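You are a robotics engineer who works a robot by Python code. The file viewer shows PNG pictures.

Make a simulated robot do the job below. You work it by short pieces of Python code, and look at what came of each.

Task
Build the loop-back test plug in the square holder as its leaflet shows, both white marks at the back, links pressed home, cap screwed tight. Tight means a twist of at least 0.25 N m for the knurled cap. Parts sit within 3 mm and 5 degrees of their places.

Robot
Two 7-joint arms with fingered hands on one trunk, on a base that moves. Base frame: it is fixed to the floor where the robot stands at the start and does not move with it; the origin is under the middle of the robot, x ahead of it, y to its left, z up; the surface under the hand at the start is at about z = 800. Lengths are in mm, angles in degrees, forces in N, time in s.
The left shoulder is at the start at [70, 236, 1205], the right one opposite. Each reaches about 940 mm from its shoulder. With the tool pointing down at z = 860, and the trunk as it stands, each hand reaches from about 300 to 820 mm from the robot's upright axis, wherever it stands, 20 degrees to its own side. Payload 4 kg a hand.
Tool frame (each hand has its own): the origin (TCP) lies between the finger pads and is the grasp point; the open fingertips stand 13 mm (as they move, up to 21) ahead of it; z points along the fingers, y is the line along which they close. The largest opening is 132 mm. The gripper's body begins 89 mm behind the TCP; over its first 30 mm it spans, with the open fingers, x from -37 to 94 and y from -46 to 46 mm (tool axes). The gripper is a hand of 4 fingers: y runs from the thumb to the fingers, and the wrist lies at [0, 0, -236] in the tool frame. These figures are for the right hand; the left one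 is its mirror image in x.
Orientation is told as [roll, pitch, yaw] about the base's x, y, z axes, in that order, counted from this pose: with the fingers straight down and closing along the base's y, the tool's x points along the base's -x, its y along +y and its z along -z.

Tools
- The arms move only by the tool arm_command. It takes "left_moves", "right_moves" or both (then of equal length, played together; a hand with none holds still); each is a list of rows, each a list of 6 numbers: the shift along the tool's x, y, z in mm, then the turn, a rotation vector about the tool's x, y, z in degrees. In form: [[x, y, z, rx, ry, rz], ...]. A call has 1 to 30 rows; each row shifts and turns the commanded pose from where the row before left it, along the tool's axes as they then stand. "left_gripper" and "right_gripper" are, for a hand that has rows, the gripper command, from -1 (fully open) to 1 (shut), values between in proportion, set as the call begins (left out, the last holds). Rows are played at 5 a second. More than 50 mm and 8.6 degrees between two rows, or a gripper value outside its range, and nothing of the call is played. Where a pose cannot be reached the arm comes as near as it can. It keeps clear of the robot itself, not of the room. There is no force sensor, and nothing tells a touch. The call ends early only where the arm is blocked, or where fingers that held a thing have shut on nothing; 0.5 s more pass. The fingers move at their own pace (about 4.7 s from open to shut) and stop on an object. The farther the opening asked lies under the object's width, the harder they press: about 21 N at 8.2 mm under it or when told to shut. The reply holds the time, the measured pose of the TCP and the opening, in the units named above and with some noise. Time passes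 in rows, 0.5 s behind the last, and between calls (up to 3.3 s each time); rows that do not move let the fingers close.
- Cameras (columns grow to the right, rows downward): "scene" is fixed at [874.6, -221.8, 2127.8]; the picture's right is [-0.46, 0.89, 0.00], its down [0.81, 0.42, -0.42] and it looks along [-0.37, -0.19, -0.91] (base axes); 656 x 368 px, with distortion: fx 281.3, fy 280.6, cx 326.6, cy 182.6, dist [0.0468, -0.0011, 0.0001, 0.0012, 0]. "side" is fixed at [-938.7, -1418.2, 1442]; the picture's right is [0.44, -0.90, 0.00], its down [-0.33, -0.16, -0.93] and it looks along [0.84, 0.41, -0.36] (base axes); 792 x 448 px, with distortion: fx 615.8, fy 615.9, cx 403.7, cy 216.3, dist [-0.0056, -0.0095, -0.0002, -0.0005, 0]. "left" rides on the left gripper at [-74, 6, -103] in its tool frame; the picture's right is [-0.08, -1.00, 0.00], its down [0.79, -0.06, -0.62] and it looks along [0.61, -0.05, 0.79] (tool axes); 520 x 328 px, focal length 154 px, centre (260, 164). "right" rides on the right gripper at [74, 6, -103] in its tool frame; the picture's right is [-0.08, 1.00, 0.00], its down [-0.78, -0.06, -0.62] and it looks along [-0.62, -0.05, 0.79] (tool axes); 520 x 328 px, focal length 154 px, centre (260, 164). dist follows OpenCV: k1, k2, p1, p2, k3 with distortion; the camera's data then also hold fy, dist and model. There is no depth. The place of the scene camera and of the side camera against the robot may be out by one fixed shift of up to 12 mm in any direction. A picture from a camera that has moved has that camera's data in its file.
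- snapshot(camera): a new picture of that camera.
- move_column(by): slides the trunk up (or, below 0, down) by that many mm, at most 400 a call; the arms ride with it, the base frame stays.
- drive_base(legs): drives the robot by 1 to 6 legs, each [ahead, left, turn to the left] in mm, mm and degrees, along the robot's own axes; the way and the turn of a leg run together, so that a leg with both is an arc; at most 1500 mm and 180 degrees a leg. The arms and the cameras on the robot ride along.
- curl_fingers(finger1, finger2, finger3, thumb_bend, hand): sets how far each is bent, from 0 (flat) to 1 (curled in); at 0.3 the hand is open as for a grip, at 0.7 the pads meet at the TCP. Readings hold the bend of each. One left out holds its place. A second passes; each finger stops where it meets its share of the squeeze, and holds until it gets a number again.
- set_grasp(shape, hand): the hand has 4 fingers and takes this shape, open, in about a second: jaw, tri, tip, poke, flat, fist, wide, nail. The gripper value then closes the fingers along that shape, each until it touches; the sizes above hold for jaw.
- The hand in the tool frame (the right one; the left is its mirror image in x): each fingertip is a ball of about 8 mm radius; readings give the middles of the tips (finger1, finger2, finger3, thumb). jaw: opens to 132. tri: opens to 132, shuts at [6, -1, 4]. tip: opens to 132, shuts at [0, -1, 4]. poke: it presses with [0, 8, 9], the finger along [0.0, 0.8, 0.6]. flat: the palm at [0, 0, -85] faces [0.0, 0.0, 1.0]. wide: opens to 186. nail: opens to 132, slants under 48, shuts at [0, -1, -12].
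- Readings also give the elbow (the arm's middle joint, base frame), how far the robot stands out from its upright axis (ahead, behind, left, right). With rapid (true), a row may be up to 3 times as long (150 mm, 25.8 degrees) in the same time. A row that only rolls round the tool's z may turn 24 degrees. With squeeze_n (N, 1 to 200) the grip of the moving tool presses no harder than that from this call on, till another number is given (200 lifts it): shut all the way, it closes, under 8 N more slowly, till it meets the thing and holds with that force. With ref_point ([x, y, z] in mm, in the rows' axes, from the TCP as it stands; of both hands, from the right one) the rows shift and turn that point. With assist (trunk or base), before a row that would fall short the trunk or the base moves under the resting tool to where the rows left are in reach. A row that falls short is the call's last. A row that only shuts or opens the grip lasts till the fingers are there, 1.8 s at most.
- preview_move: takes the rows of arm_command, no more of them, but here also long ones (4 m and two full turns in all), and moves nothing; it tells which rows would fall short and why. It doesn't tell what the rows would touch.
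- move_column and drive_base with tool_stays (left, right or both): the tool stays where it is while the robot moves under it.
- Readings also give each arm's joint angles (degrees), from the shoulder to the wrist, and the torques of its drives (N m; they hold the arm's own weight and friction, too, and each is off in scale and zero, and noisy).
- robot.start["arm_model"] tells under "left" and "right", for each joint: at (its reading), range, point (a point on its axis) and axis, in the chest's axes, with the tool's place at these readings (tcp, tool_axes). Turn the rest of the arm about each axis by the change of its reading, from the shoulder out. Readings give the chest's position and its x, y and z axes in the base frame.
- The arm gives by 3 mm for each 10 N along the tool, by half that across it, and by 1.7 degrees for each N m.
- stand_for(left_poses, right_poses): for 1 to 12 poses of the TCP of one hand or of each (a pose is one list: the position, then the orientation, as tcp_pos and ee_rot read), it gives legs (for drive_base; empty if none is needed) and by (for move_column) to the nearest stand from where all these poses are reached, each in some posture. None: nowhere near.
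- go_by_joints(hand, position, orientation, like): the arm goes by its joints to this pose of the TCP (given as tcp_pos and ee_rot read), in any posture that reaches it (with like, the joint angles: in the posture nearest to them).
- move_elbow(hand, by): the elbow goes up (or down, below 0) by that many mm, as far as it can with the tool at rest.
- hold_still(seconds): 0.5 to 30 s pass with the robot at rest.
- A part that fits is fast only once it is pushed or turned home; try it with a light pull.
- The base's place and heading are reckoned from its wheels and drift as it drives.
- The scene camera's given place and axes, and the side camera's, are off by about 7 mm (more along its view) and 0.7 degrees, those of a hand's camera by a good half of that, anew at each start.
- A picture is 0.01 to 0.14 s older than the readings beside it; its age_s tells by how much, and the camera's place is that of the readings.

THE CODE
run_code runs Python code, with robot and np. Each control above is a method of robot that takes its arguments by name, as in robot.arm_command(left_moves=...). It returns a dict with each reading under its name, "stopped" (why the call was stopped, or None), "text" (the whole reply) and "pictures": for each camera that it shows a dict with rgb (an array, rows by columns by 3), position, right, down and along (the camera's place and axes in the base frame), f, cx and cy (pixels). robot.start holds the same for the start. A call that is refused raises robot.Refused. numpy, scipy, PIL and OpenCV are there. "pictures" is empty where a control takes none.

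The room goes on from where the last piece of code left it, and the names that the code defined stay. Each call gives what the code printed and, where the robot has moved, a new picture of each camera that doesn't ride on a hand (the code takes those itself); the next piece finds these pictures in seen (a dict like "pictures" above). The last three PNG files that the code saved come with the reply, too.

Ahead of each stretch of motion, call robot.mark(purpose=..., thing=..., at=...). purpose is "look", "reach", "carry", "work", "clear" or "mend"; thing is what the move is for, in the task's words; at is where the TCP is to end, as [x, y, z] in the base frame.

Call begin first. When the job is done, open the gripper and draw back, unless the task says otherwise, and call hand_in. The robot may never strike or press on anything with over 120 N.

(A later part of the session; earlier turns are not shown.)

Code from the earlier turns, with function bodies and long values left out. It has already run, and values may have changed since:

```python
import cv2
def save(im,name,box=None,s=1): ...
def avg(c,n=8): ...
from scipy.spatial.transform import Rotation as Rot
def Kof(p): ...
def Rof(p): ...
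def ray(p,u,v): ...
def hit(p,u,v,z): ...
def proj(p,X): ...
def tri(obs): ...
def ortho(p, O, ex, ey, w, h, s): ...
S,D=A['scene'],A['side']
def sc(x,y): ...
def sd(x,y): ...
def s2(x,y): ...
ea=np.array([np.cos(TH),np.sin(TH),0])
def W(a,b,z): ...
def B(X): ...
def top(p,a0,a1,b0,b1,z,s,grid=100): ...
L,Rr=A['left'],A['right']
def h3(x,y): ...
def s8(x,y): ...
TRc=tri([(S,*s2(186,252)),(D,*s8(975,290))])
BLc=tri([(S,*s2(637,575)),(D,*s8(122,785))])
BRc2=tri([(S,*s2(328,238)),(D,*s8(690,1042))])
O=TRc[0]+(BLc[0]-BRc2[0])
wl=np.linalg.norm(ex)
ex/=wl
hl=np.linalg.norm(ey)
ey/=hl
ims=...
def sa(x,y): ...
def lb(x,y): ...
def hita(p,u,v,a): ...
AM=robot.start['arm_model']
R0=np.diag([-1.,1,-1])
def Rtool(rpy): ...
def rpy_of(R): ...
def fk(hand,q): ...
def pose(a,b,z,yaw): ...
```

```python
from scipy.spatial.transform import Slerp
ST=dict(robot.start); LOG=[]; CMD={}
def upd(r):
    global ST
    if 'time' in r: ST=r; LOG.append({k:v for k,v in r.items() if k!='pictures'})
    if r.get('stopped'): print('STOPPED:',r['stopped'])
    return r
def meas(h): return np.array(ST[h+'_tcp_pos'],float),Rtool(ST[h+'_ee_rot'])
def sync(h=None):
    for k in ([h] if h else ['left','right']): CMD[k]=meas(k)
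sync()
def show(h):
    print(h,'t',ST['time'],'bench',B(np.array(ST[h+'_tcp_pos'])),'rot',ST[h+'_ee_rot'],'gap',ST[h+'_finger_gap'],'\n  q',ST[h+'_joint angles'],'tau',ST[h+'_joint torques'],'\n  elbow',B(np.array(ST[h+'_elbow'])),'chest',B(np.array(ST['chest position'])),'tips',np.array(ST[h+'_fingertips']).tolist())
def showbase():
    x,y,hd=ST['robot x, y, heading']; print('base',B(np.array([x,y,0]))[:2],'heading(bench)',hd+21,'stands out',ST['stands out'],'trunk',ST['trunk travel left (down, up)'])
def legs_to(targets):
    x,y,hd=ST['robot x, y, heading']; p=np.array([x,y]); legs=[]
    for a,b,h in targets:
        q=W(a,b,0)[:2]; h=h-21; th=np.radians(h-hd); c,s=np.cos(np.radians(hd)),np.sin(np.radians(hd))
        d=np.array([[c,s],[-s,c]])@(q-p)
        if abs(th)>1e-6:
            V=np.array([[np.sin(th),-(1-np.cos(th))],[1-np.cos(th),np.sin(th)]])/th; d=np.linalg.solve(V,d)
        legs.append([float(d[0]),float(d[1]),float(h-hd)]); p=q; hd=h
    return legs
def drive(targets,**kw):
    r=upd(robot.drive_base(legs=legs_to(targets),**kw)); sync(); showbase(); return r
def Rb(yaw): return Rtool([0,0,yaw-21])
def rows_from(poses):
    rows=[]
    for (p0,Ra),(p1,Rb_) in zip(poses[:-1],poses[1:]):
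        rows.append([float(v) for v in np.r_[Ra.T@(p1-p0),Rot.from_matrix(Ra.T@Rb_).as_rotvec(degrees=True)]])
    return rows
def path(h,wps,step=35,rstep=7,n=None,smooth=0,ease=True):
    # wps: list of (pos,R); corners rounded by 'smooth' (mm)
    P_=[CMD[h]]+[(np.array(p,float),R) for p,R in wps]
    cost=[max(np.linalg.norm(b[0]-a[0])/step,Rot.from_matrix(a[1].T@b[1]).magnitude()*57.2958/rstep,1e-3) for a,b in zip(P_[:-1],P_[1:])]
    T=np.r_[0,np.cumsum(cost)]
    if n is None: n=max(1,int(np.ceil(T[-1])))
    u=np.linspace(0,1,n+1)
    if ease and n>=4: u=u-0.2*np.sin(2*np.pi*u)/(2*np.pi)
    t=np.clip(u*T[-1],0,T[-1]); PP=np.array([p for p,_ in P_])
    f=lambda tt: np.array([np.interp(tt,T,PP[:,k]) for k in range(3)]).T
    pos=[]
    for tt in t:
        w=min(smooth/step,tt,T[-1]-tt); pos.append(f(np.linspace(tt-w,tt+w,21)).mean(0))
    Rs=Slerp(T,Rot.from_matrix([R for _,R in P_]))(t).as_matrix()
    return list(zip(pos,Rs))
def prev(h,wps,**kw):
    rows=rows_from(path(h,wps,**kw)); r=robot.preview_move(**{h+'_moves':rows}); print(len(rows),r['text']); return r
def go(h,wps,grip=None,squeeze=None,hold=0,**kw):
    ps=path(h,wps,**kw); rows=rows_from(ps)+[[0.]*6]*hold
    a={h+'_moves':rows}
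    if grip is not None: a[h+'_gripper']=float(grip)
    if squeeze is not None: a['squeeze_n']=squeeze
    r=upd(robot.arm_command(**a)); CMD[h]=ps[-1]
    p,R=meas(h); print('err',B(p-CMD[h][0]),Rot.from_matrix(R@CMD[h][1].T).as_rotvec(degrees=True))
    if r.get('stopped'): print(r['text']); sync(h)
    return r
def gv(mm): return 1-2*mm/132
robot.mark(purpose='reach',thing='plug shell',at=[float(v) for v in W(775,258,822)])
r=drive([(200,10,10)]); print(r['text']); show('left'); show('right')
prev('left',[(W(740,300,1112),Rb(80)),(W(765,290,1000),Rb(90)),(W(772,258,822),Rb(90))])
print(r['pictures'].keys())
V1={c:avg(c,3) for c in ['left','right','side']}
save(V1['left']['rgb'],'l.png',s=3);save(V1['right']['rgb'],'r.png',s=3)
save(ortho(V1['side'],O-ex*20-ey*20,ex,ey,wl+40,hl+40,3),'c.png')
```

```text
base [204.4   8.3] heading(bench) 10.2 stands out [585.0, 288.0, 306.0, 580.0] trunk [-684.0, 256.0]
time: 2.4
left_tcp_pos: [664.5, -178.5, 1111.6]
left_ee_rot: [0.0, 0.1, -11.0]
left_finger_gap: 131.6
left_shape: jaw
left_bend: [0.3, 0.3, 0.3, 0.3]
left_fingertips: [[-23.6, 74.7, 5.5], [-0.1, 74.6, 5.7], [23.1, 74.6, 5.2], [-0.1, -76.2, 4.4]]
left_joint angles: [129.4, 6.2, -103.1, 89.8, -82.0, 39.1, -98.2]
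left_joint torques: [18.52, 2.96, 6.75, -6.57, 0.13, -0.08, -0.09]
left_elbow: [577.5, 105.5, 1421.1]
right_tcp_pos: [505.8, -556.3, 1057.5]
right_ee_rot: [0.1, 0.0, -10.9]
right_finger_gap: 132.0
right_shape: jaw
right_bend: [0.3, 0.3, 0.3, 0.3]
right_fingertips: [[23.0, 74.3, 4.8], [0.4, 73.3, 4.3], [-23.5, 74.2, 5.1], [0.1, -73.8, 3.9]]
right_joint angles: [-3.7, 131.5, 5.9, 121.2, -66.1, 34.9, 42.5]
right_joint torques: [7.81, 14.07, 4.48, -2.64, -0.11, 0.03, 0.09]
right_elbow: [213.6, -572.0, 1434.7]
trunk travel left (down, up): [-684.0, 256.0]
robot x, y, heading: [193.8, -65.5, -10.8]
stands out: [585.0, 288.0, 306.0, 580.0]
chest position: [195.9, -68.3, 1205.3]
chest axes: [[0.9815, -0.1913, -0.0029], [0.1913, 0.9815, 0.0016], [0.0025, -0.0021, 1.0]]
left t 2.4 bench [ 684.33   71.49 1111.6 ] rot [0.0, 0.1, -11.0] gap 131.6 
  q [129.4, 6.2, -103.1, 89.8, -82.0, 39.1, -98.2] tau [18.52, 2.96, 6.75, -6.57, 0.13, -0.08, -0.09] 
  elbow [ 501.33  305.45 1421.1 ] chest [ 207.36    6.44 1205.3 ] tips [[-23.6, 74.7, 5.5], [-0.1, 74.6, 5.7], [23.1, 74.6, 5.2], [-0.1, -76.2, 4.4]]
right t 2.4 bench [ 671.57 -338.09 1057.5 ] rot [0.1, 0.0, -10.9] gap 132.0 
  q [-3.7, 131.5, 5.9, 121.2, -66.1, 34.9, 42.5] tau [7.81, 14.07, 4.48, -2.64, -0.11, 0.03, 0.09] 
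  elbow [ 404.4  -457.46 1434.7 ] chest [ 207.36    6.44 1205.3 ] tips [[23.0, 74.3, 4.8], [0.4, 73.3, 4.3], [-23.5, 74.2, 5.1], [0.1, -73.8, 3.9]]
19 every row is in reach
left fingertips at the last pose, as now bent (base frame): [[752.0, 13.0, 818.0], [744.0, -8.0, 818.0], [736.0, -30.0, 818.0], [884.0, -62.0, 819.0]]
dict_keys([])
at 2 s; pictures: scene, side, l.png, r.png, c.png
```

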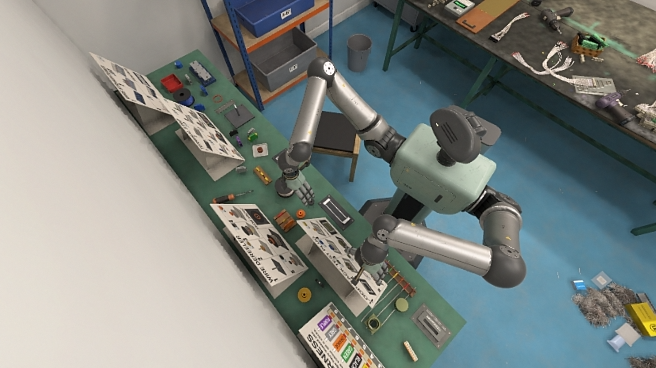

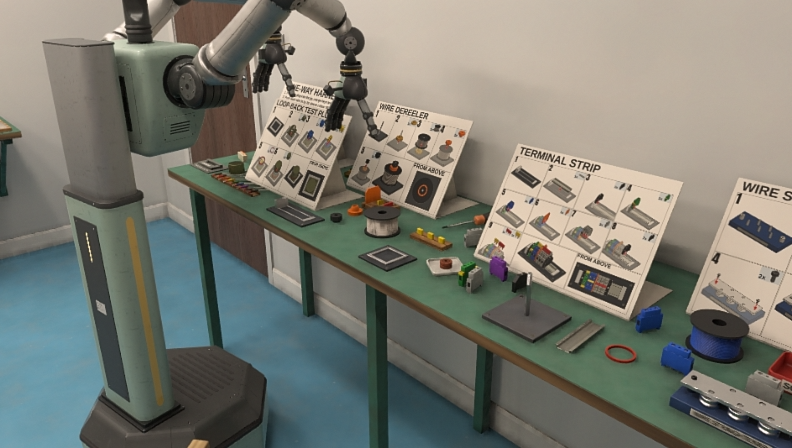

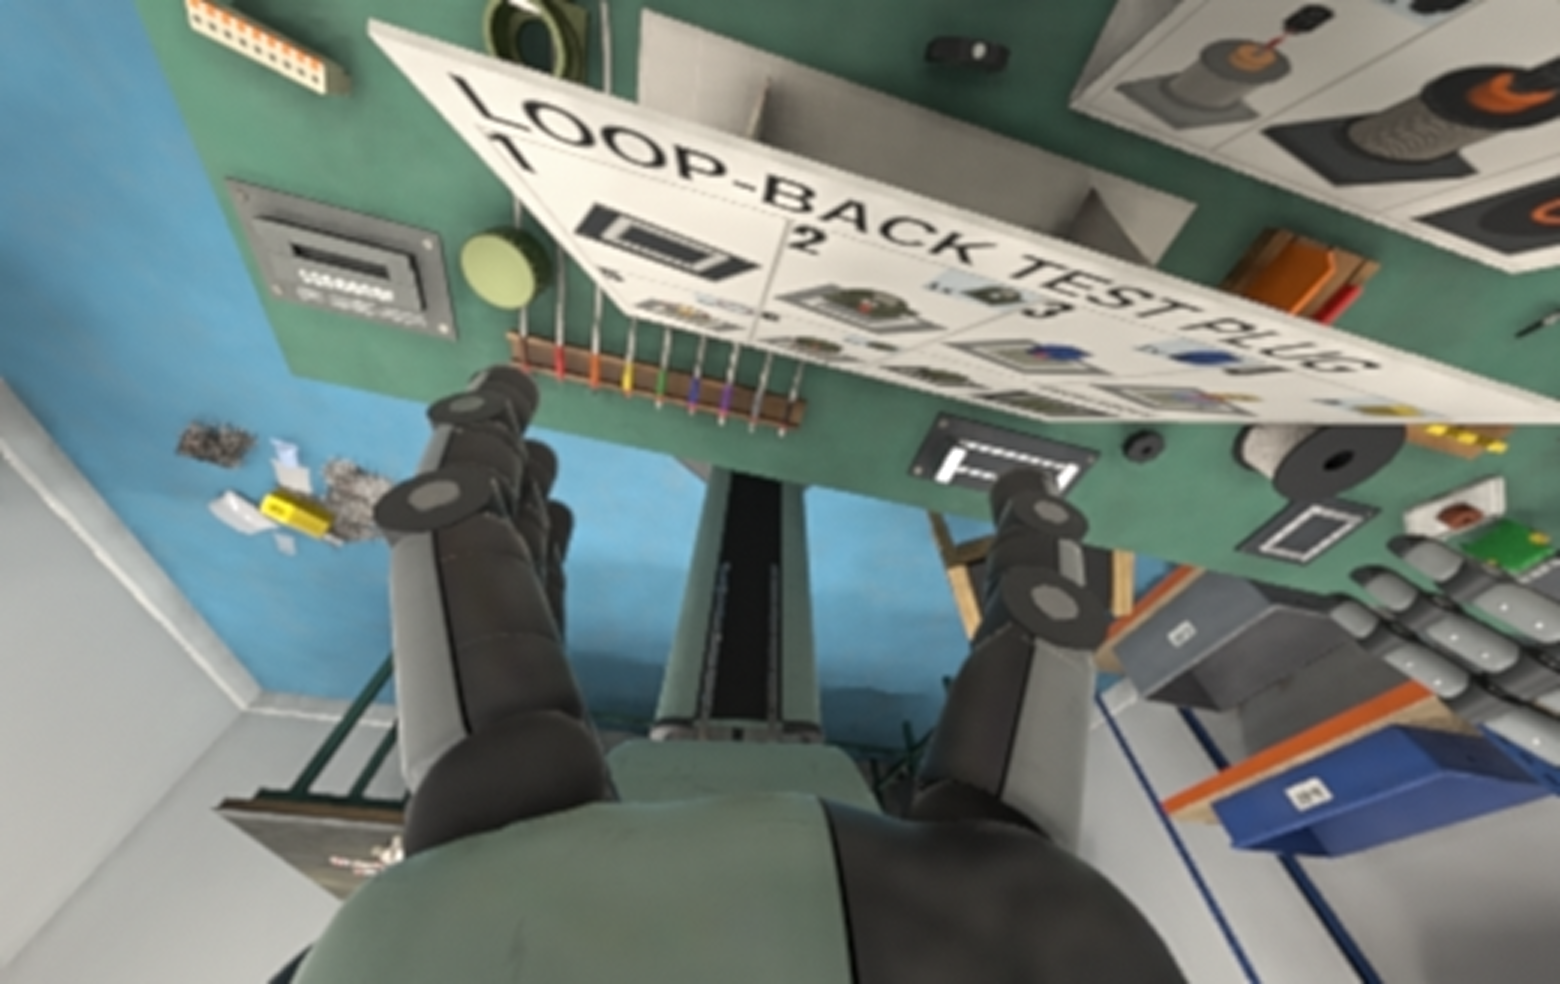

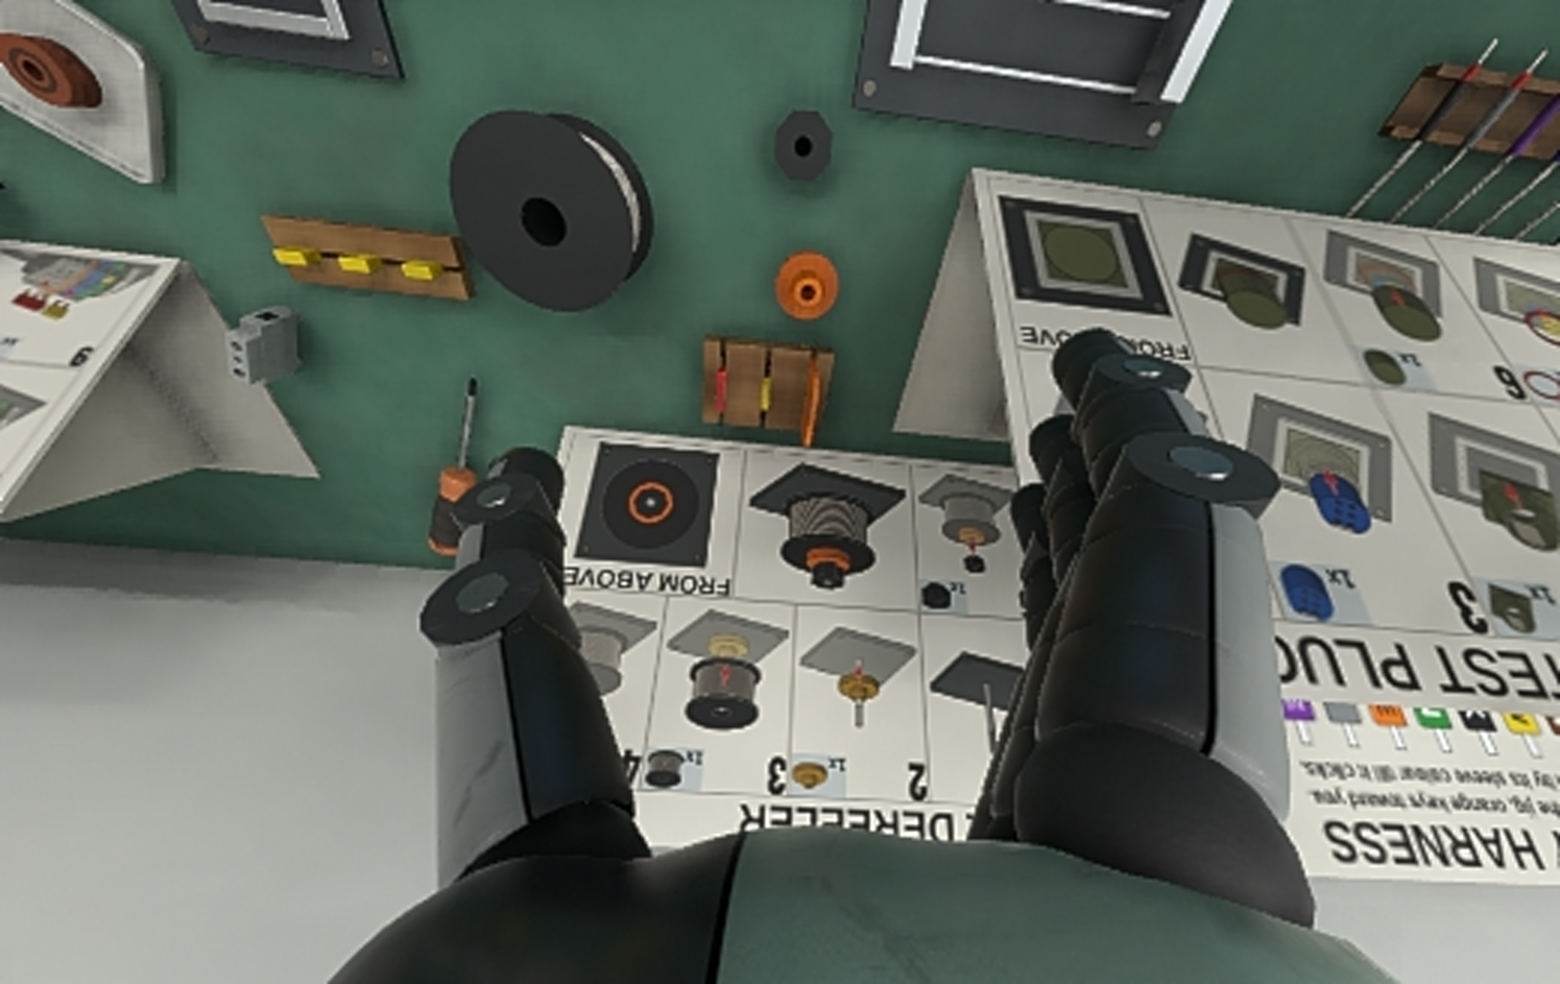

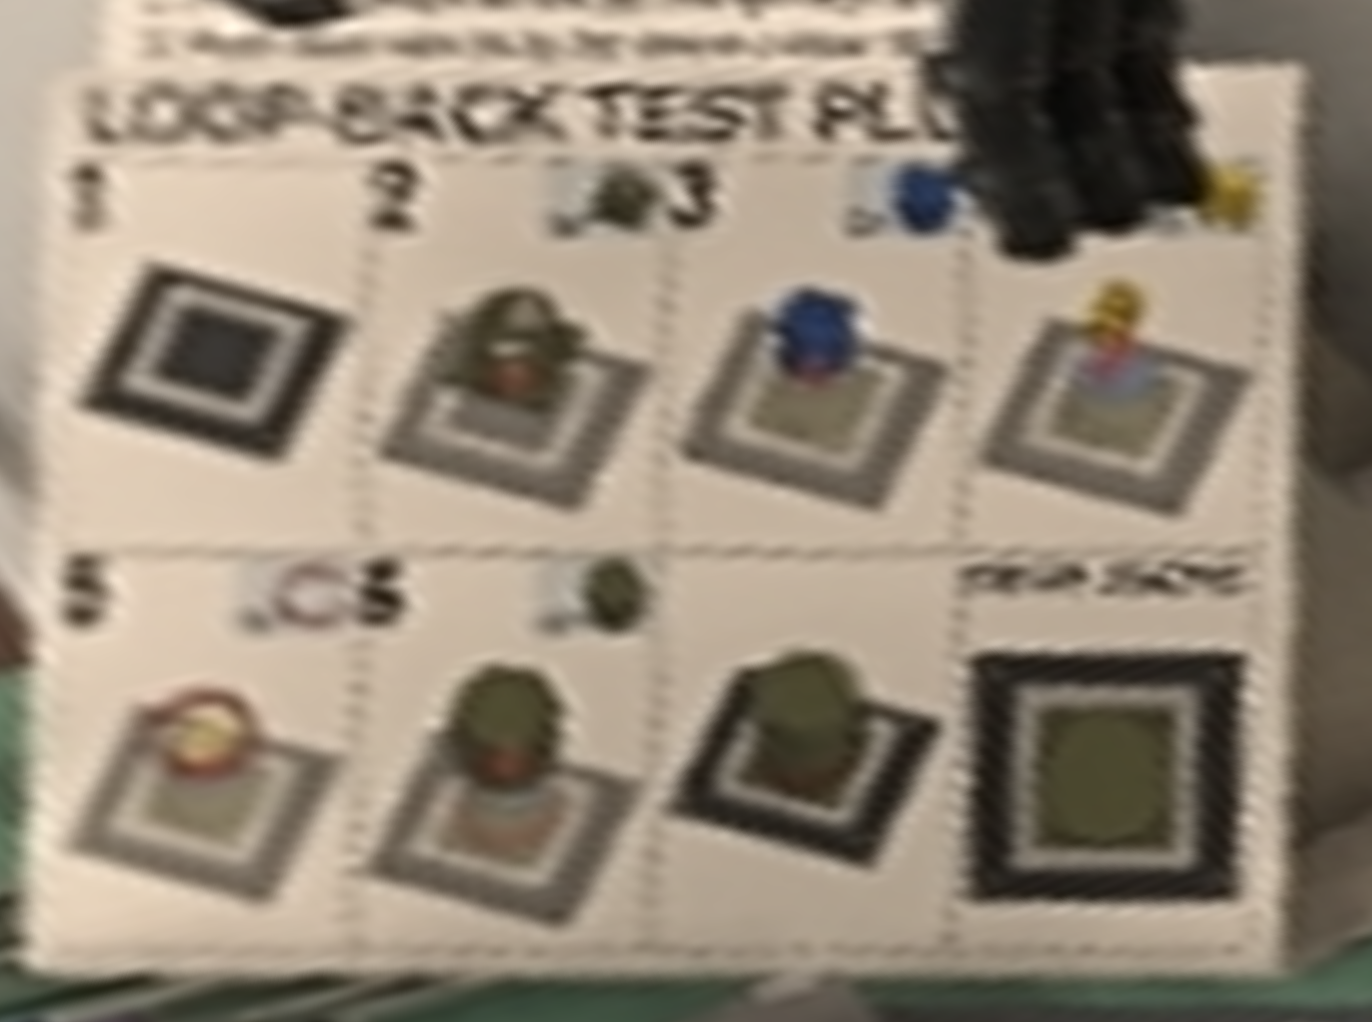

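```python
X,e=tri([(V1['left'],*h3(371,25)),(S,*s2(559,690))]); print('leaflet TL',B(X),e)
print(B(hit(V1['left'],*h3(632,315),800)),B(hit(V1['left'],*h3(645,10),800)))
robot.mark(purpose='reach',thing='plug shell',at=[float(v) for v in W(768,255,822)])
r=go('left',[(W(740,300,1105),Rb(85)),(W(760,285,960),Rb(90))],grip=gv(70),smooth=40)
show('left')
L1=avg('left',3)
save(L1['rgb'],'l.png',s=3)
```

```text
leaflet TL [ 758.8   194.72 1048.73] [6.89332305247157, 6.893323052471315]
[601.49 185.06 800.  ] [793.73 187.44 800.  ]
err [ 0.28 -0.33 -0.1 ] [-0.02  0.22 -0.2 ]
left t 5.9 bench [760.28 284.67 959.9 ] rot [0.2, 0.1, 68.8] gap 69.5 
  q [118.0, 23.5, -124.8, 86.7, -68.8, 26.8, -39.9] tau [21.75, -1.88, 7.37, -6.31, 0.13, -0.09, -0.19] 
  elbow [ 505.38  415.73 1344.7 ] chest [ 207.68    7.85 1206.5 ] tips [[-22.9, 43.9, 5.5], [0.3, 43.4, 5.1], [23.1, 43.0, 4.7], [0.0, -43.7, 4.3]]
at 6 s; pictures: scene, side, l.png
```

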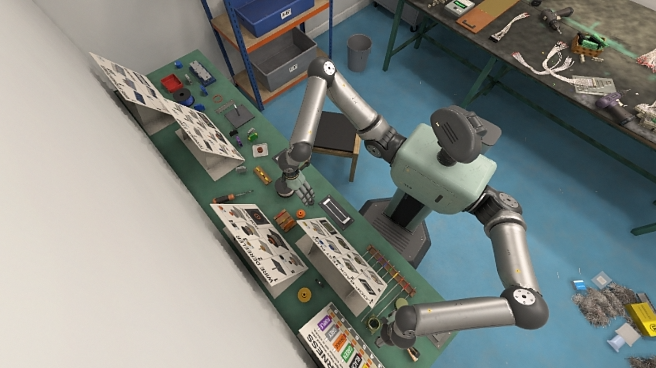

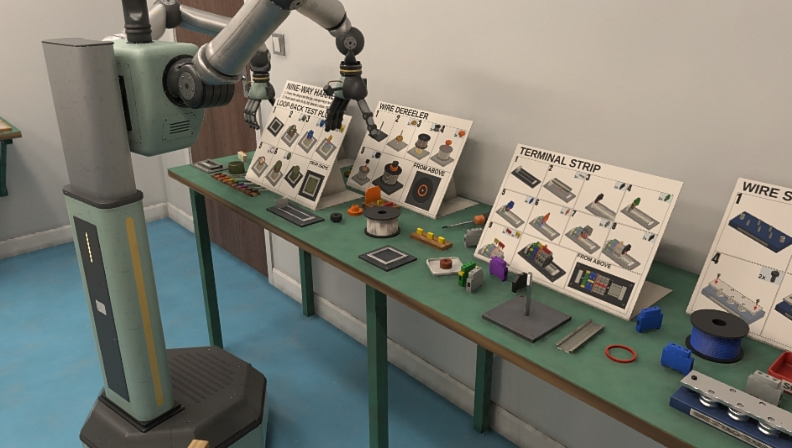

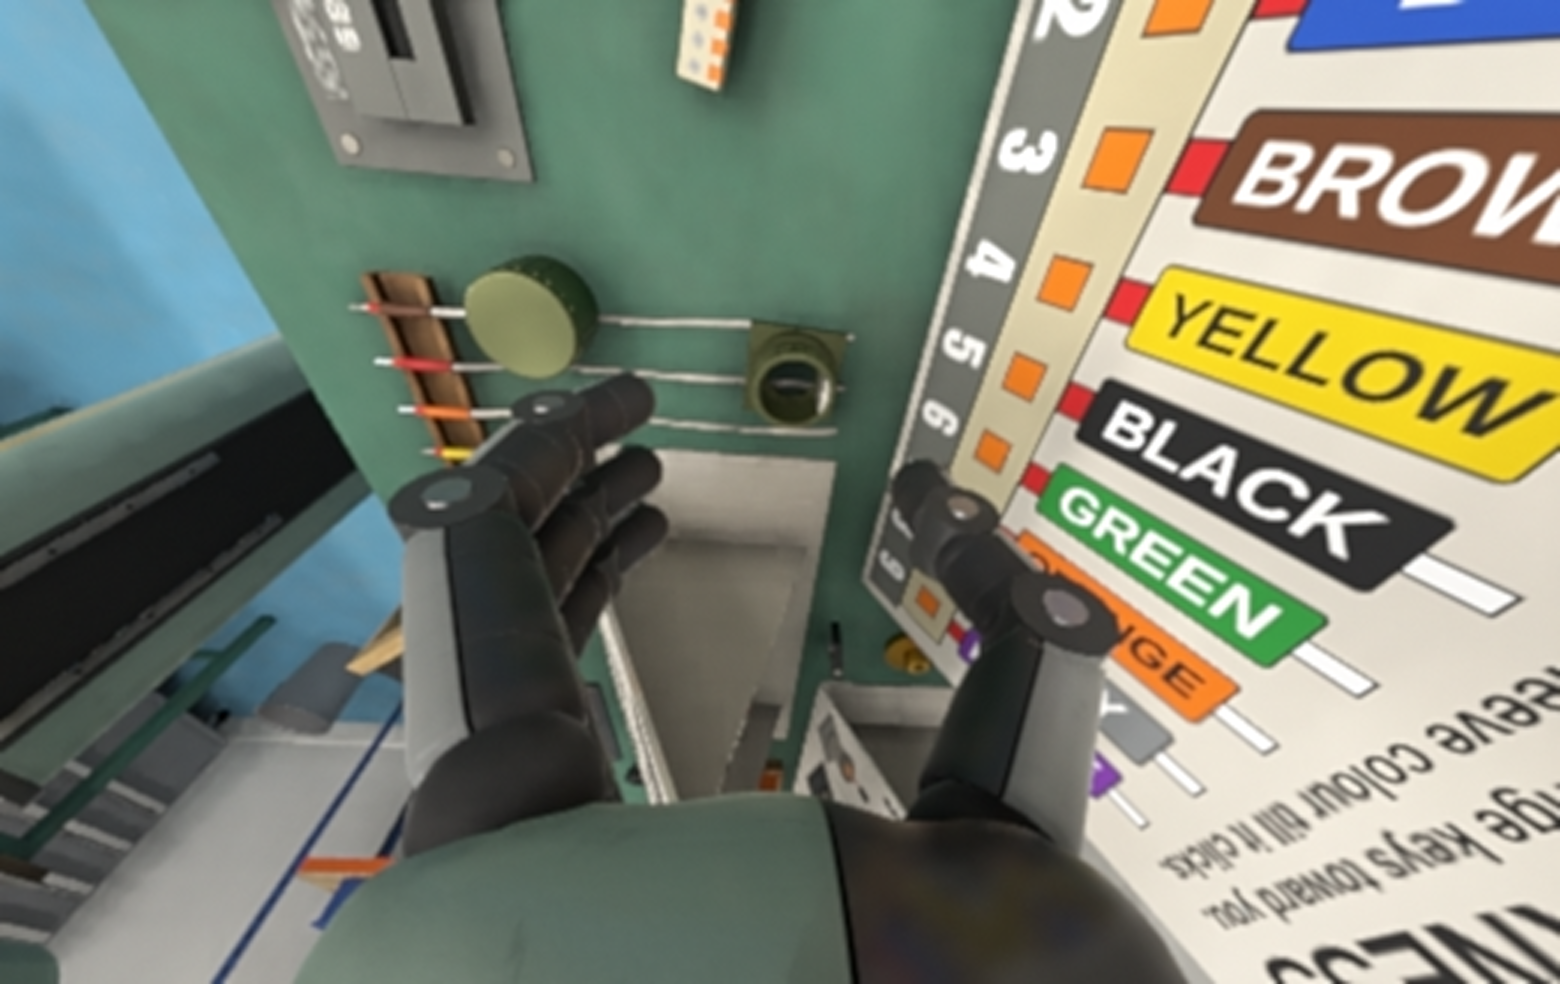

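```python
X,e=tri([(L1,*h3(795,392)),(V1['left'],*h3(522,35))]); print('shell top',B(X),e)
X,e=tri([(L1,*h3(521,322)),(V1['left'],*h3(499,271))]); print('cap top',B(X),e)
X,e=tri([(L1,*h3(506,158)),(V1['left'],*h3(428,244))]); print('screw',B(X),e)
X,e=tri([(L1,*h3(349,145)),(V1['left'],*h3(443,328))]); print('screw',B(X),e)
X,e=tri([(L1,*h3(836,462)),(V1['left'],*h3(645,10))]); print('foot',B(X),e)
save(np.hstack([top(L1,580,820,180,330,z,5,20) for z in (804,826)]),'a.png')
save(L1['rgb'],'b.png',(235,95,300,155),s=16)
```

```text
shell top [766.7  249.31 833.97] [4.409479427876677, 4.40947942787642]
cap top [627.63 275.9  832.26] [5.629381355867956, 5.629381355867942]
screw [625.68 340.87 805.16] [6.337008759037363, 6.337008759037466]
screw [556.96 340.98 805.23] [5.9898313384998145, 5.989831338499752]
foot [799.06 187.   805.24] [5.8053675068106925, 5.805367506810598]
at 6 s; pictures: a.png, b.png
```

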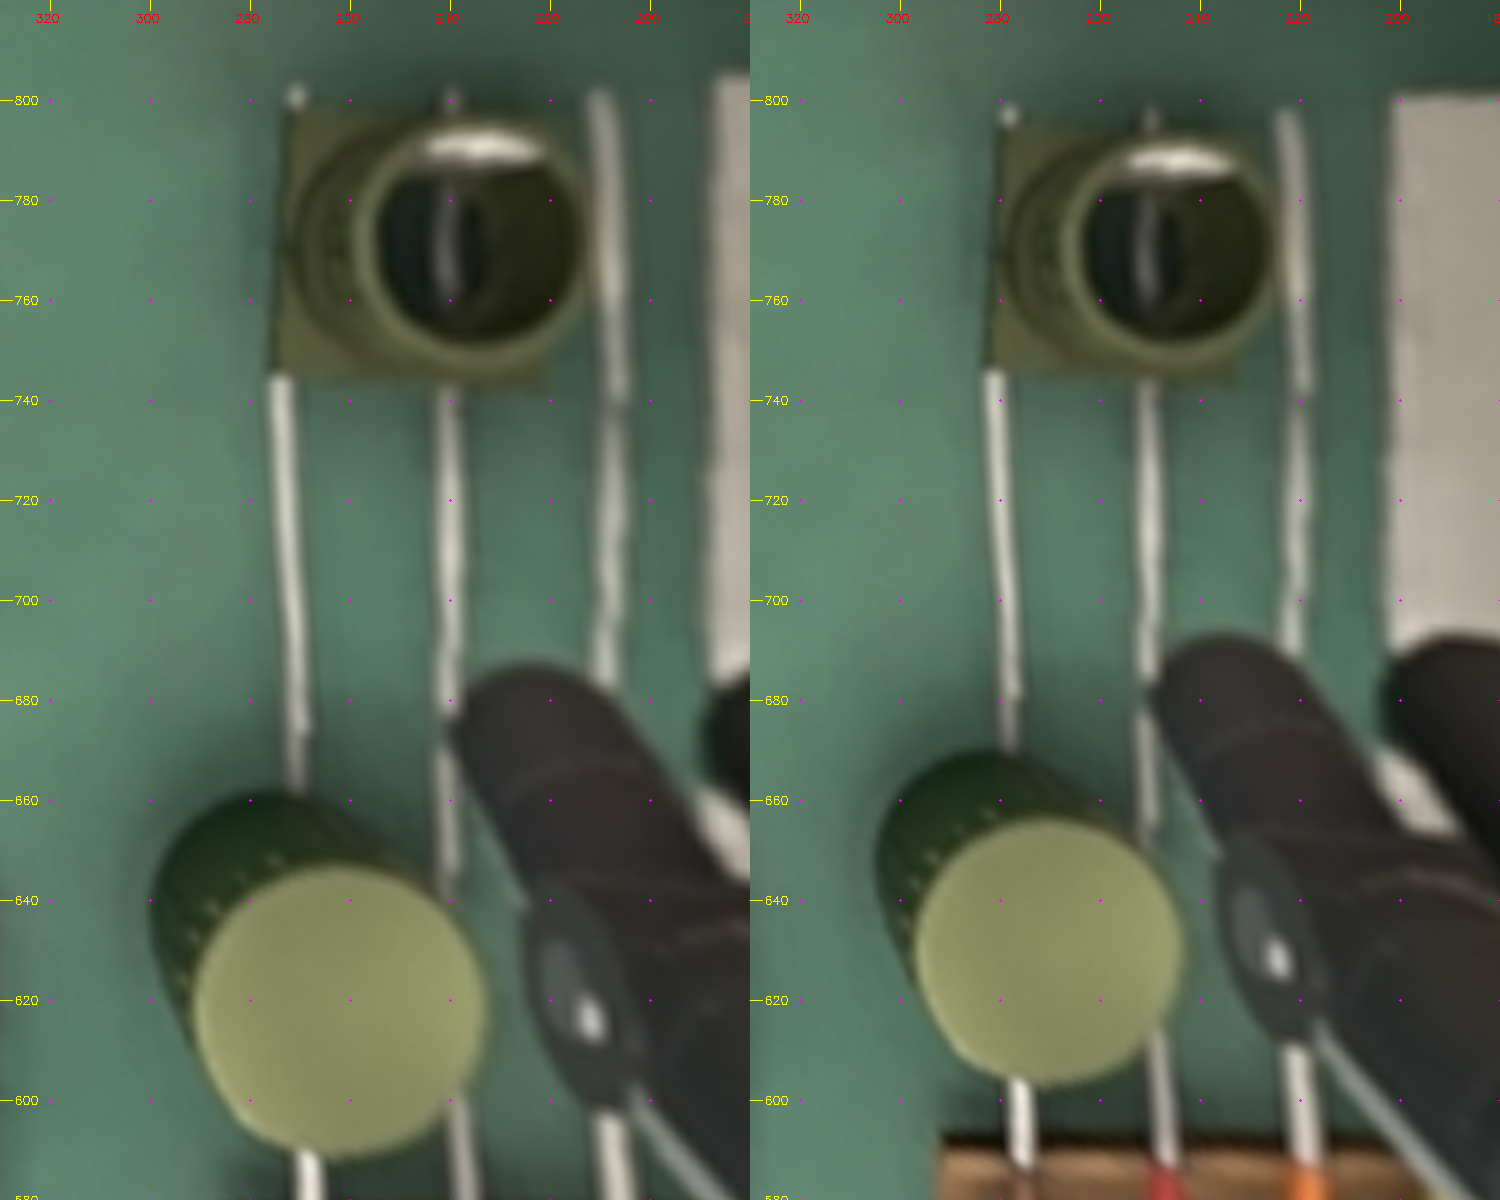

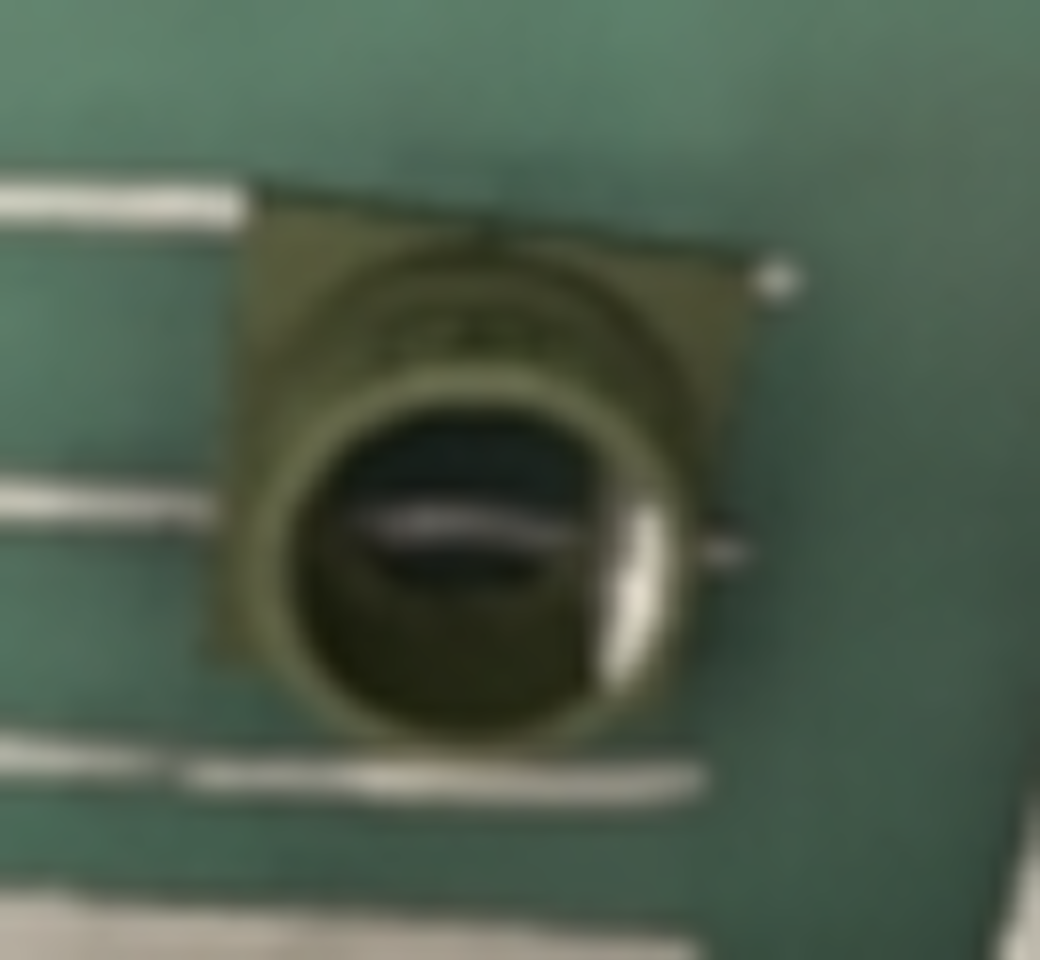

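```python
def tag(p,h,st):
    p['hand']=h; p['tcp']=np.array(st[h+'_tcp_pos'],float); p['Rt']=Rtool(st[h+'_ee_rot']); p['tips']=np.array(st[h+'_fingertips'],float); return p
tag(L,'left',robot.start);tag(Rr,'right',robot.start);tag(V1['left'],'left',LOG[0]);tag(V1['right'],'right',LOG[0]);tag(L1,'left',ST)
for p in (L,V1['left'],L1,Rr,V1['right']):
    print(p['hand'],p['Rt'].T@(p['position']-p['tcp']),np.round((Rof(p)@p['Rt']).ravel(),4).tolist())
def overlay(p,curves,box,s,name=None):
    im=cv2.resize(p['rgb'][box[1]:box[3],box[0]:box[2]],None,fx=s,fy=s,interpolation=cv2.INTER_CUBIC)
    im=(255*(im/255.)**0.7).astype(np.uint8)
    for c in curves:
        q=(proj(p,c)-np.array(box[:2])+.5)*s-.5
        for x,y in q: cv2.circle(im,(int(round(x)),int(round(y))),1,(255,0,255),-1)
    if name: save(im,name)
    return im
def ball(p,c,r,n=40):
    d=c-p['position']; D_=np.linalg.norm(d); d/=D_; u=np.cross(d,[0.3,0.5,0.1]); u/=np.linalg.norm(u); v=np.cross(d,u)
    t=np.linspace(0,2*np.pi,n,endpoint=False)
    return c-d*r*r/D_+r*np.sqrt(1-r*r/D_**2)*(np.cos(t)[:,None]*u+np.sin(t)[:,None]*v)
def tipc(p): return [ball(p,p['tcp']+p['Rt']@t,8) for t in p['tips']]
overlay(L1,tipc(L1),(160,105,350,205),8,'a.png')
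overlay(L,tipc(L),(140,105,370,205),7,'b.png')
overlay(Rr,tipc(Rr),(140,95,400,195),6,'c.png');
for i in range(3):
    p=robot.snapshot(camera='left')['pictures']['left']; print(p['position'],p['along'].tolist())
```

```text
left [ -74.6     5.58 -102.39] [-0.0766, -0.9971, -0.0014, 0.7838, -0.0593, -0.6181, 0.6162, -0.0485, 0.7861]
left [ -75.18    5.38 -103.23] [-0.0767, -0.9971, 0.0003, 0.7846, -0.0605, -0.617, 0.6153, -0.047, 0.7869]
left [ -73.25    4.06 -101.51] [-0.0759, -0.9971, 0.0014, 0.786, -0.0606, -0.6152, 0.6135, -0.0457, 0.7883]
right [  74.9     5.98 -104.29] [-0.0774, 0.997, 0.0011, -0.7848, -0.0601, -0.6168, -0.6148, -0.0487, 0.787]
right [  75.03    6.91 -103.19] [-0.0793, 0.9969, 0.0009, -0.7861, -0.0619, -0.615, -0.613, -0.0495, 0.7885]
[ 834.9   63.1 1061.3] [-0.1823, -0.5888, -0.7874]
[ 834.9   63.1 1061.3] [-0.1823, -0.5888, -0.7874]
[ 834.9   63.1 1061.3] [-0.1823, -0.5888, -0.7874]
at 6 s; pictures: a.png, b.png, c.png
```

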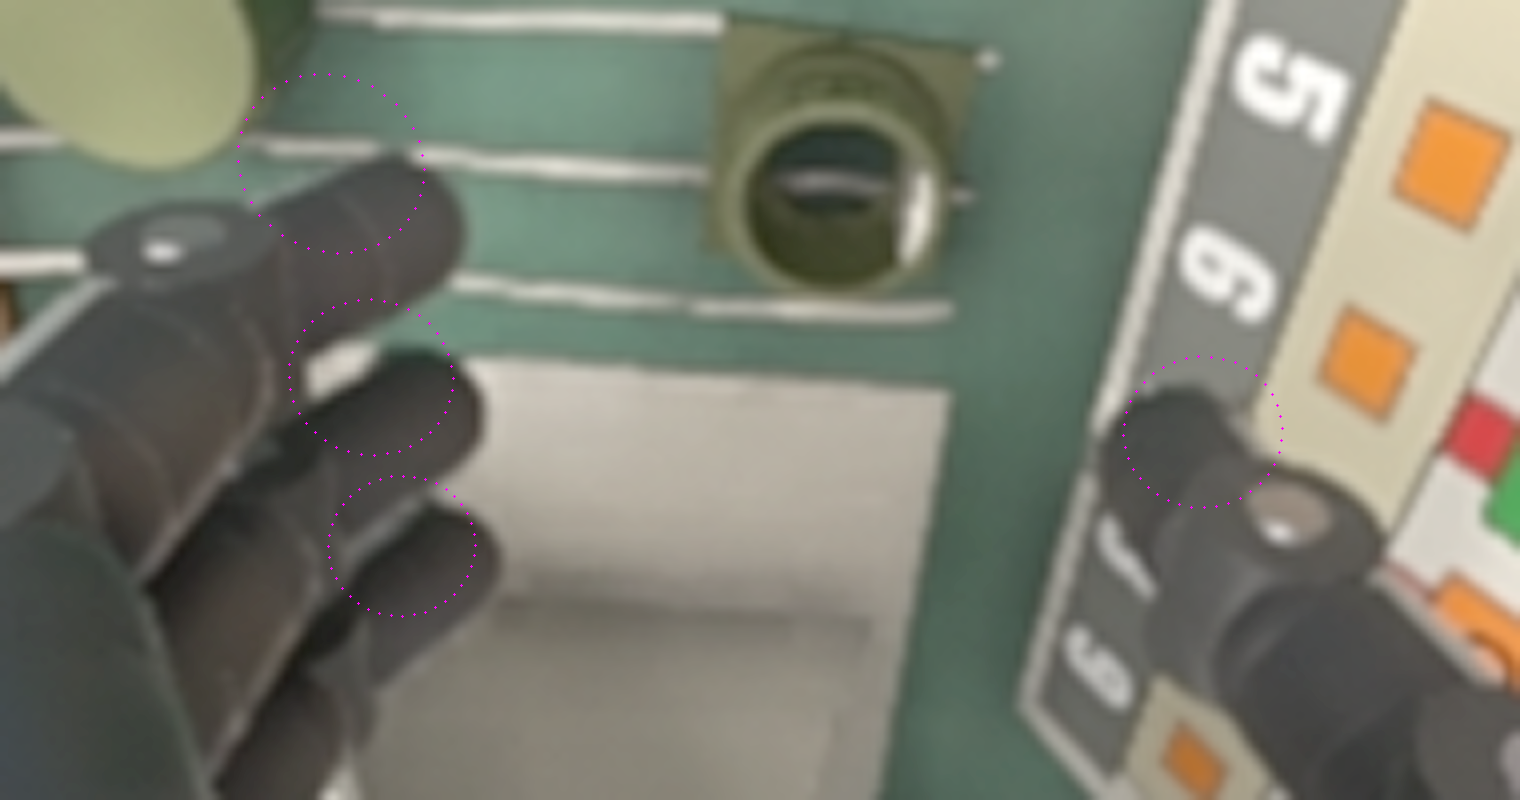

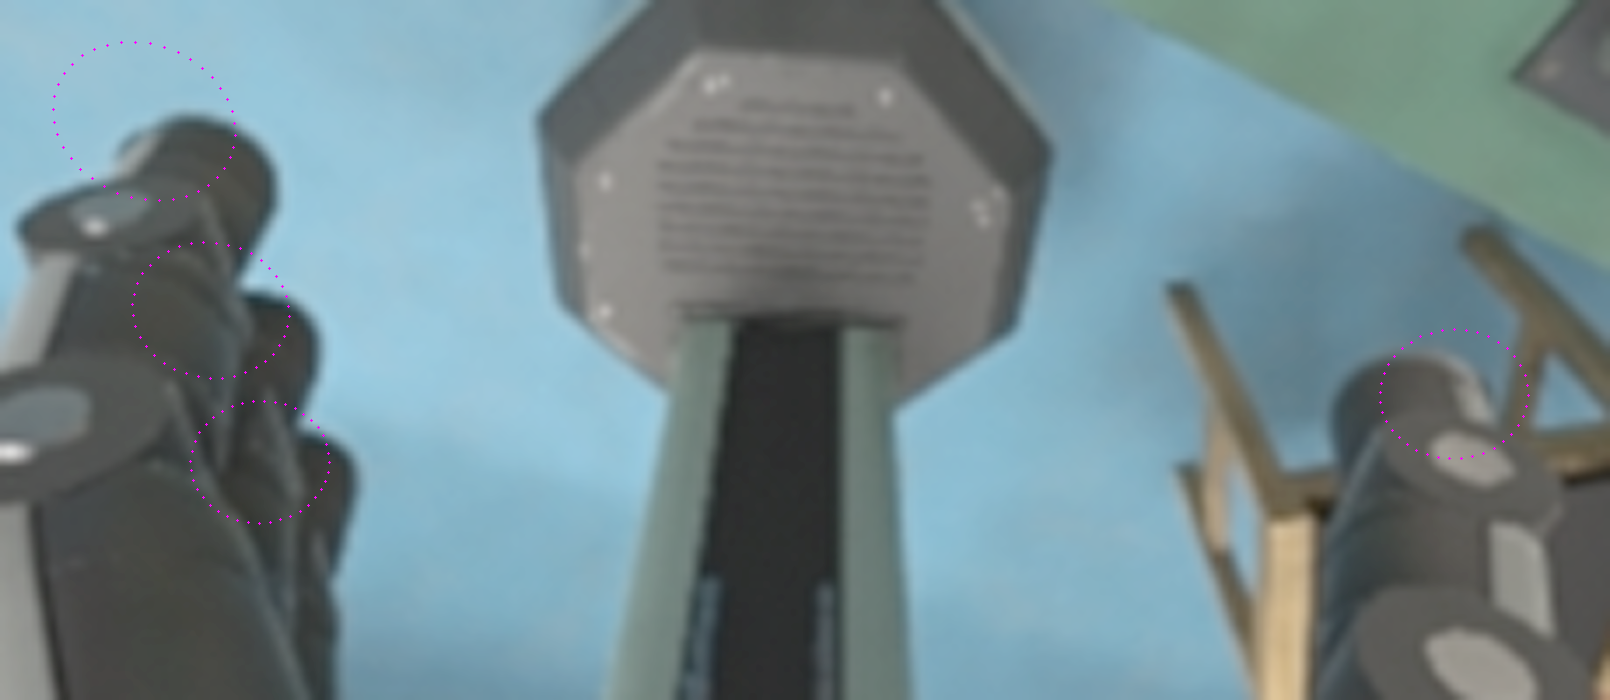

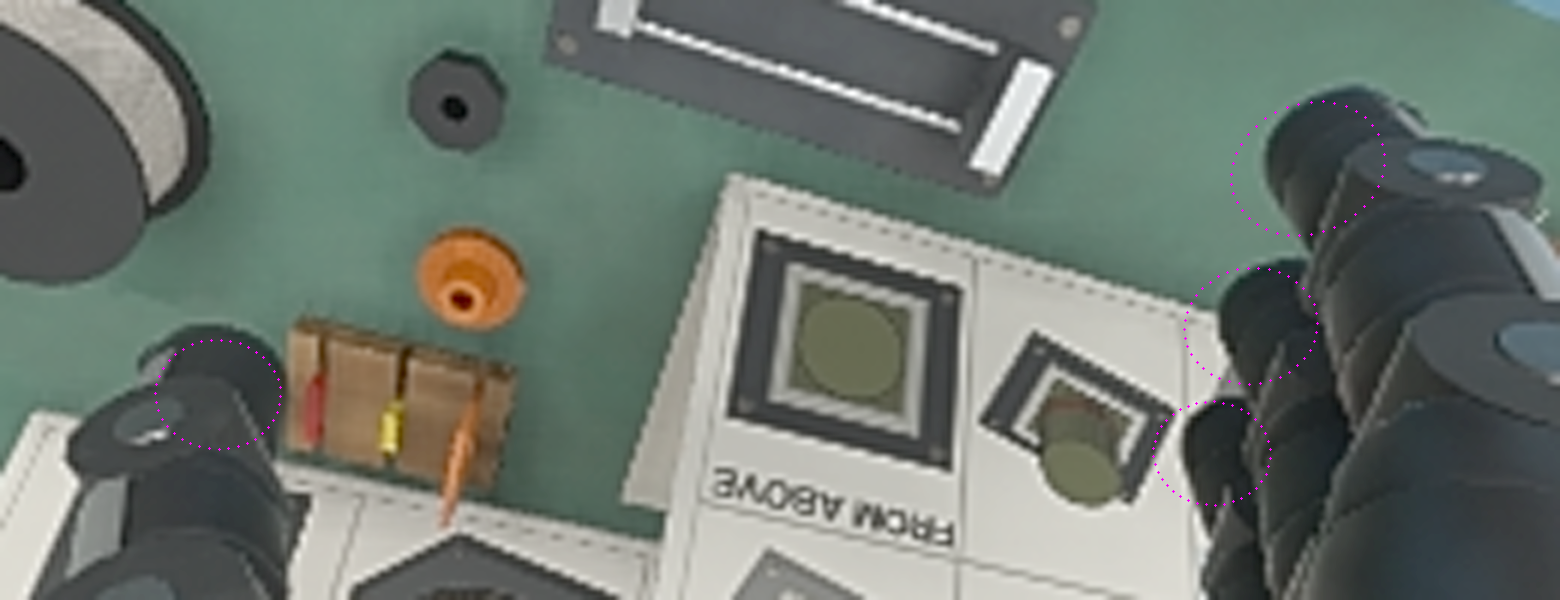

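```python
from scipy.optimize import least_squares
from scipy.ndimage import map_coordinates, gaussian_filter1d
def orth(M): U,_,Vt=np.linalg.svd(M); return U@Vt
NOM={'left':(np.array([-74.5,5.7,-103.]),orth(np.array([[-0.077,-0.997,0],[0.785,-0.0605,-0.6165],[0.6146,-0.0475,0.7874]]))),
     'right':(np.array([74.5,5.7,-103.]),orth(np.array([[-0.077,0.997,0],[-0.785,-0.0605,-0.6165],[-0.6146,-0.0475,0.7874]])))}
MT={'left':np.zeros(6),'right':np.zeros(6)}
def rv(v): return cv2.Rodrigues(np.radians(np.array(v,float)))[0]
def cal(p,m=None,d=None):
    h=p['hand']; m=MT[h] if m is None else m
    t,Rt=p['tcp'],p['Rt']
    if d is not None: t=t+d[:3]; Rt=rv(d[3:])@Rt
    Rc=(Rt@rv(m[3:])@NOM[h][1].T).T
    q=dict(p); q['position']=t+Rt@(NOM[h][0]+m[:3]); q['right'],q['down'],q['along']=Rc; q['cx']=259.5; q['cy']=163.5
    return q
def rays(p,uv):
    uv=np.atleast_2d(uv); w=np.c_[(uv[:,0]-p['cx'])/p['f'],(uv[:,1]-p['cy'])/p['f'],np.ones(len(uv))]@Rof(p)
    return w/np.linalg.norm(w,axis=1)[:,None]
def unz(pts,box,s): return (np.array(pts,float)+.5)/s-.5+np.array(box[:2])
def edge_refine(img,uv,nrm,half=2.0,lin=True):
    im=img.astype(float)
    if im.ndim==2: im=im[...,None]
    ts=np.arange(-half-1,half+1.01,0.1); out=[];st=[]
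    for c,n in zip(uv,nrm):
        xy=c+ts[:,None]*n
        x0,y0=np.maximum(np.floor(xy.min(0)).astype(int)-4,0); x1,y1=np.ceil(xy.max(0)).astype(int)+5
        sub=im[y0:y1,x0:x1]
        if sub.size==0: out.append(c); st.append(0); continue
        pr=np.array([map_coordinates(sub[...,k],[xy[:,1]-y0,xy[:,0]-x0],order=3,mode='nearest') for k in range(im.shape[2])])
        g=np.linalg.norm(gaussian_filter1d(pr,4,axis=1,order=1),axis=0)*10
        gi=g[10:-10]; i=np.argmax(gi)
        out.append(xy[i+10]); st.append(gi[i] if 0<i<len(gi)-1 else 0)
    return np.array(out),np.array(st)
TIPOBS={'left':[],'right':[]}
def addtips(p,box,s,lst):
    for i,pts in enumerate(lst):
        if not pts: continue
        cen=unz([pts[0]],box,s)[0]; uv=unz(pts[1:],box,s); n=uv-cen; n/=np.linalg.norm(n,axis=1)[:,None]
        u2,st=edge_refine(p['rgb'],uv,n,1.2); TIPOBS[p['hand']].append((p,i,u2[st>0]))
addtips(L1,(160,105),8,[[(390,235),(410,155),(440,168),(460,200),(466,235),(458,268)],[(415,415),(410,347),(445,352),(472,378),(484,415),(474,452)],[(435,565),(440,503),(475,515),(497,550),(495,590)],[(1175,460),(1190,385),(1150,392),(1115,415),(1100,460),(1105,495)]])
addtips(L,(140,105),7,[[(200,190),(190,114),(235,125),(265,155),(277,195)],[(255,350),(270,292),(305,310),(319,350)],[(300,490),(325,437),(350,460),(356,490)],[(1400,420),(1410,352),(1365,362),(1338,392),(1331,420)]])
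addtips(Rr,(140,95),6,[[(1340,160),(1350,86),(1305,97),(1275,128),(1266,165)],[(1285,320),(1280,260),(1240,277),(1220,315)],[(1240,450),(1225,398),(1195,415),(1184,450)],[(220,385),(215,324),(255,335),(280,365),(286,395)]])
FEAT={'left':[],'right':[]}
for a,b in [((795,392),(522,35)),((521,322),(499,271)),((506,158),(428,244)),((349,145),(443,328)),((836,462),(645,10)),((533,181),(441,233)),((337,162),(457,340))]:
    FEAT['left'].append([(L1,np.array(h3(*a))),(V1['left'],np.array(h3(*b)))])
def bundle(h,sig=0.6,verbose=True,usetips=True):
    views={}
    for f in FEAT[h]:
        for p,_ in f: views[id(p)]=p
    ids=list(views); ix={k:i for i,k in enumerate(ids)}; nt=len(TIPOBS[h])
    def res(x,full=False):
        m=x[:6]; rad=x[6]; dv=x[7:7+6*len(ids)].reshape(-1,6); dt=x[7+6*len(ids):].reshape(-1,3)
        r=[m[:3]/5,m[3:]/0.45,[(rad-8)/0.4],(dv[:,:3]/0.35).ravel(),(dv[:,3:]/0.08).ravel(),(dt/0.5).ravel()]
        rt=[];rf=[]
        for k,(p,i,uv) in enumerate(TIPOBS[h]):
            if not usetips or len(uv)==0: continue
            q=cal(p,m); c=p['tcp']+p['Rt']@(p['tips'][i]+dt[k])
            rt.append(np.linalg.norm(np.cross(c-q['position'],rays(q,uv)),axis=1)-rad)
        cs={k:cal(views[k],m,dv[ix[k]]) for k in ids}; Xs=[]
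        for f in FEAT[h]:
            Am=np.zeros((3,3));b=np.zeros(3)
            for p,uv in f:
                q=cs[id(p)]; w=rays(q,uv)[0]; M=np.eye(3)-np.outer(w,w); Am+=M; b+=M@q['position']
            X=np.linalg.solve(Am,b); Am=np.zeros((3,3));b=np.zeros(3)
            for p,uv in f:
                q=cs[id(p)]; w=rays(q,uv)[0]; M=(np.eye(3)-np.outer(w,w))/((X-q['position'])@q['along'])**2; Am+=M; b+=M@q['position']
            X=np.linalg.solve(Am,b); Xs.append(X)
            for p,uv in f: rf.append(proj(cs[id(p)],X)[0]-uv)
        if full: return rt,rf,Xs,dv
        return np.concatenate(r+[t/0.3 for t in rt]+[t/sig for t in rf])
    x0=np.r_[MT[h],8,np.zeros(6*len(ids)+3*nt)]
    s=least_squares(res,x0,loss='soft_l1',f_scale=2)
    C=np.linalg.pinv(s.jac.T@s.jac); rt,rf,Xs,dv=res(s.x,True)
    if verbose:
        print(h,'mount',s.x[:7],'sd',np.sqrt(np.diag(C))[:7]); 
        print(' tip rms',np.sqrt(np.mean(np.concatenate(rt)**2)) if rt else None,'feat rms',np.sqrt(np.mean(np.array(rf)**2)) if rf else None)
    return s.x[:6],Xs,dict(zip(ids,dv))
bundle('left',usetips=False)
MT['left'],Xs,_=bundle('left'); print(np.array([B(X) for X in Xs]))
MT['right'],_,_=bundle('right')
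q=cal(L1)
overlay(q,tipc(q),(160,105,350,205),8,'a.png')
save(np.hstack([top(q,720,820,200,300,z,7,10) for z in (804,826)]),'b.png')
```

```text
left mount [-5.53  1.98  0.01 -0.05 -0.49  0.15  8.  ] sd [3.53 3.28 5.   0.38 0.43 0.44 0.4 ]
 tip rms None feat rms 0.22197930061807344
left mount [-9.24 -0.78 -5.54  0.05 -0.1   0.46  8.16] sd [0.63 0.93 0.69 0.28 0.21 0.24 0.21]
 tip rms 0.2972394112817783 feat rms 0.26730782612482007
[[772.21 253.27 828.87]
 [628.74 282.96 829.45]
 [627.38 350.02 800.95]
 [557.68 350.36 802.97]
 [805.33 188.31 800.6 ]
 [636.14 341.18 796.6 ]
 [546.04 342.96 799.09]]
right mount [-2.01 -3.07  0.79  0.17  0.03 -0.15  8.12] sd [0.9  1.29 0.99 0.39 0.42 0.29 0.29]
 tip rms 0.1349351535483031 feat rms None
at 6 s; pictures: a.png, b.png
```

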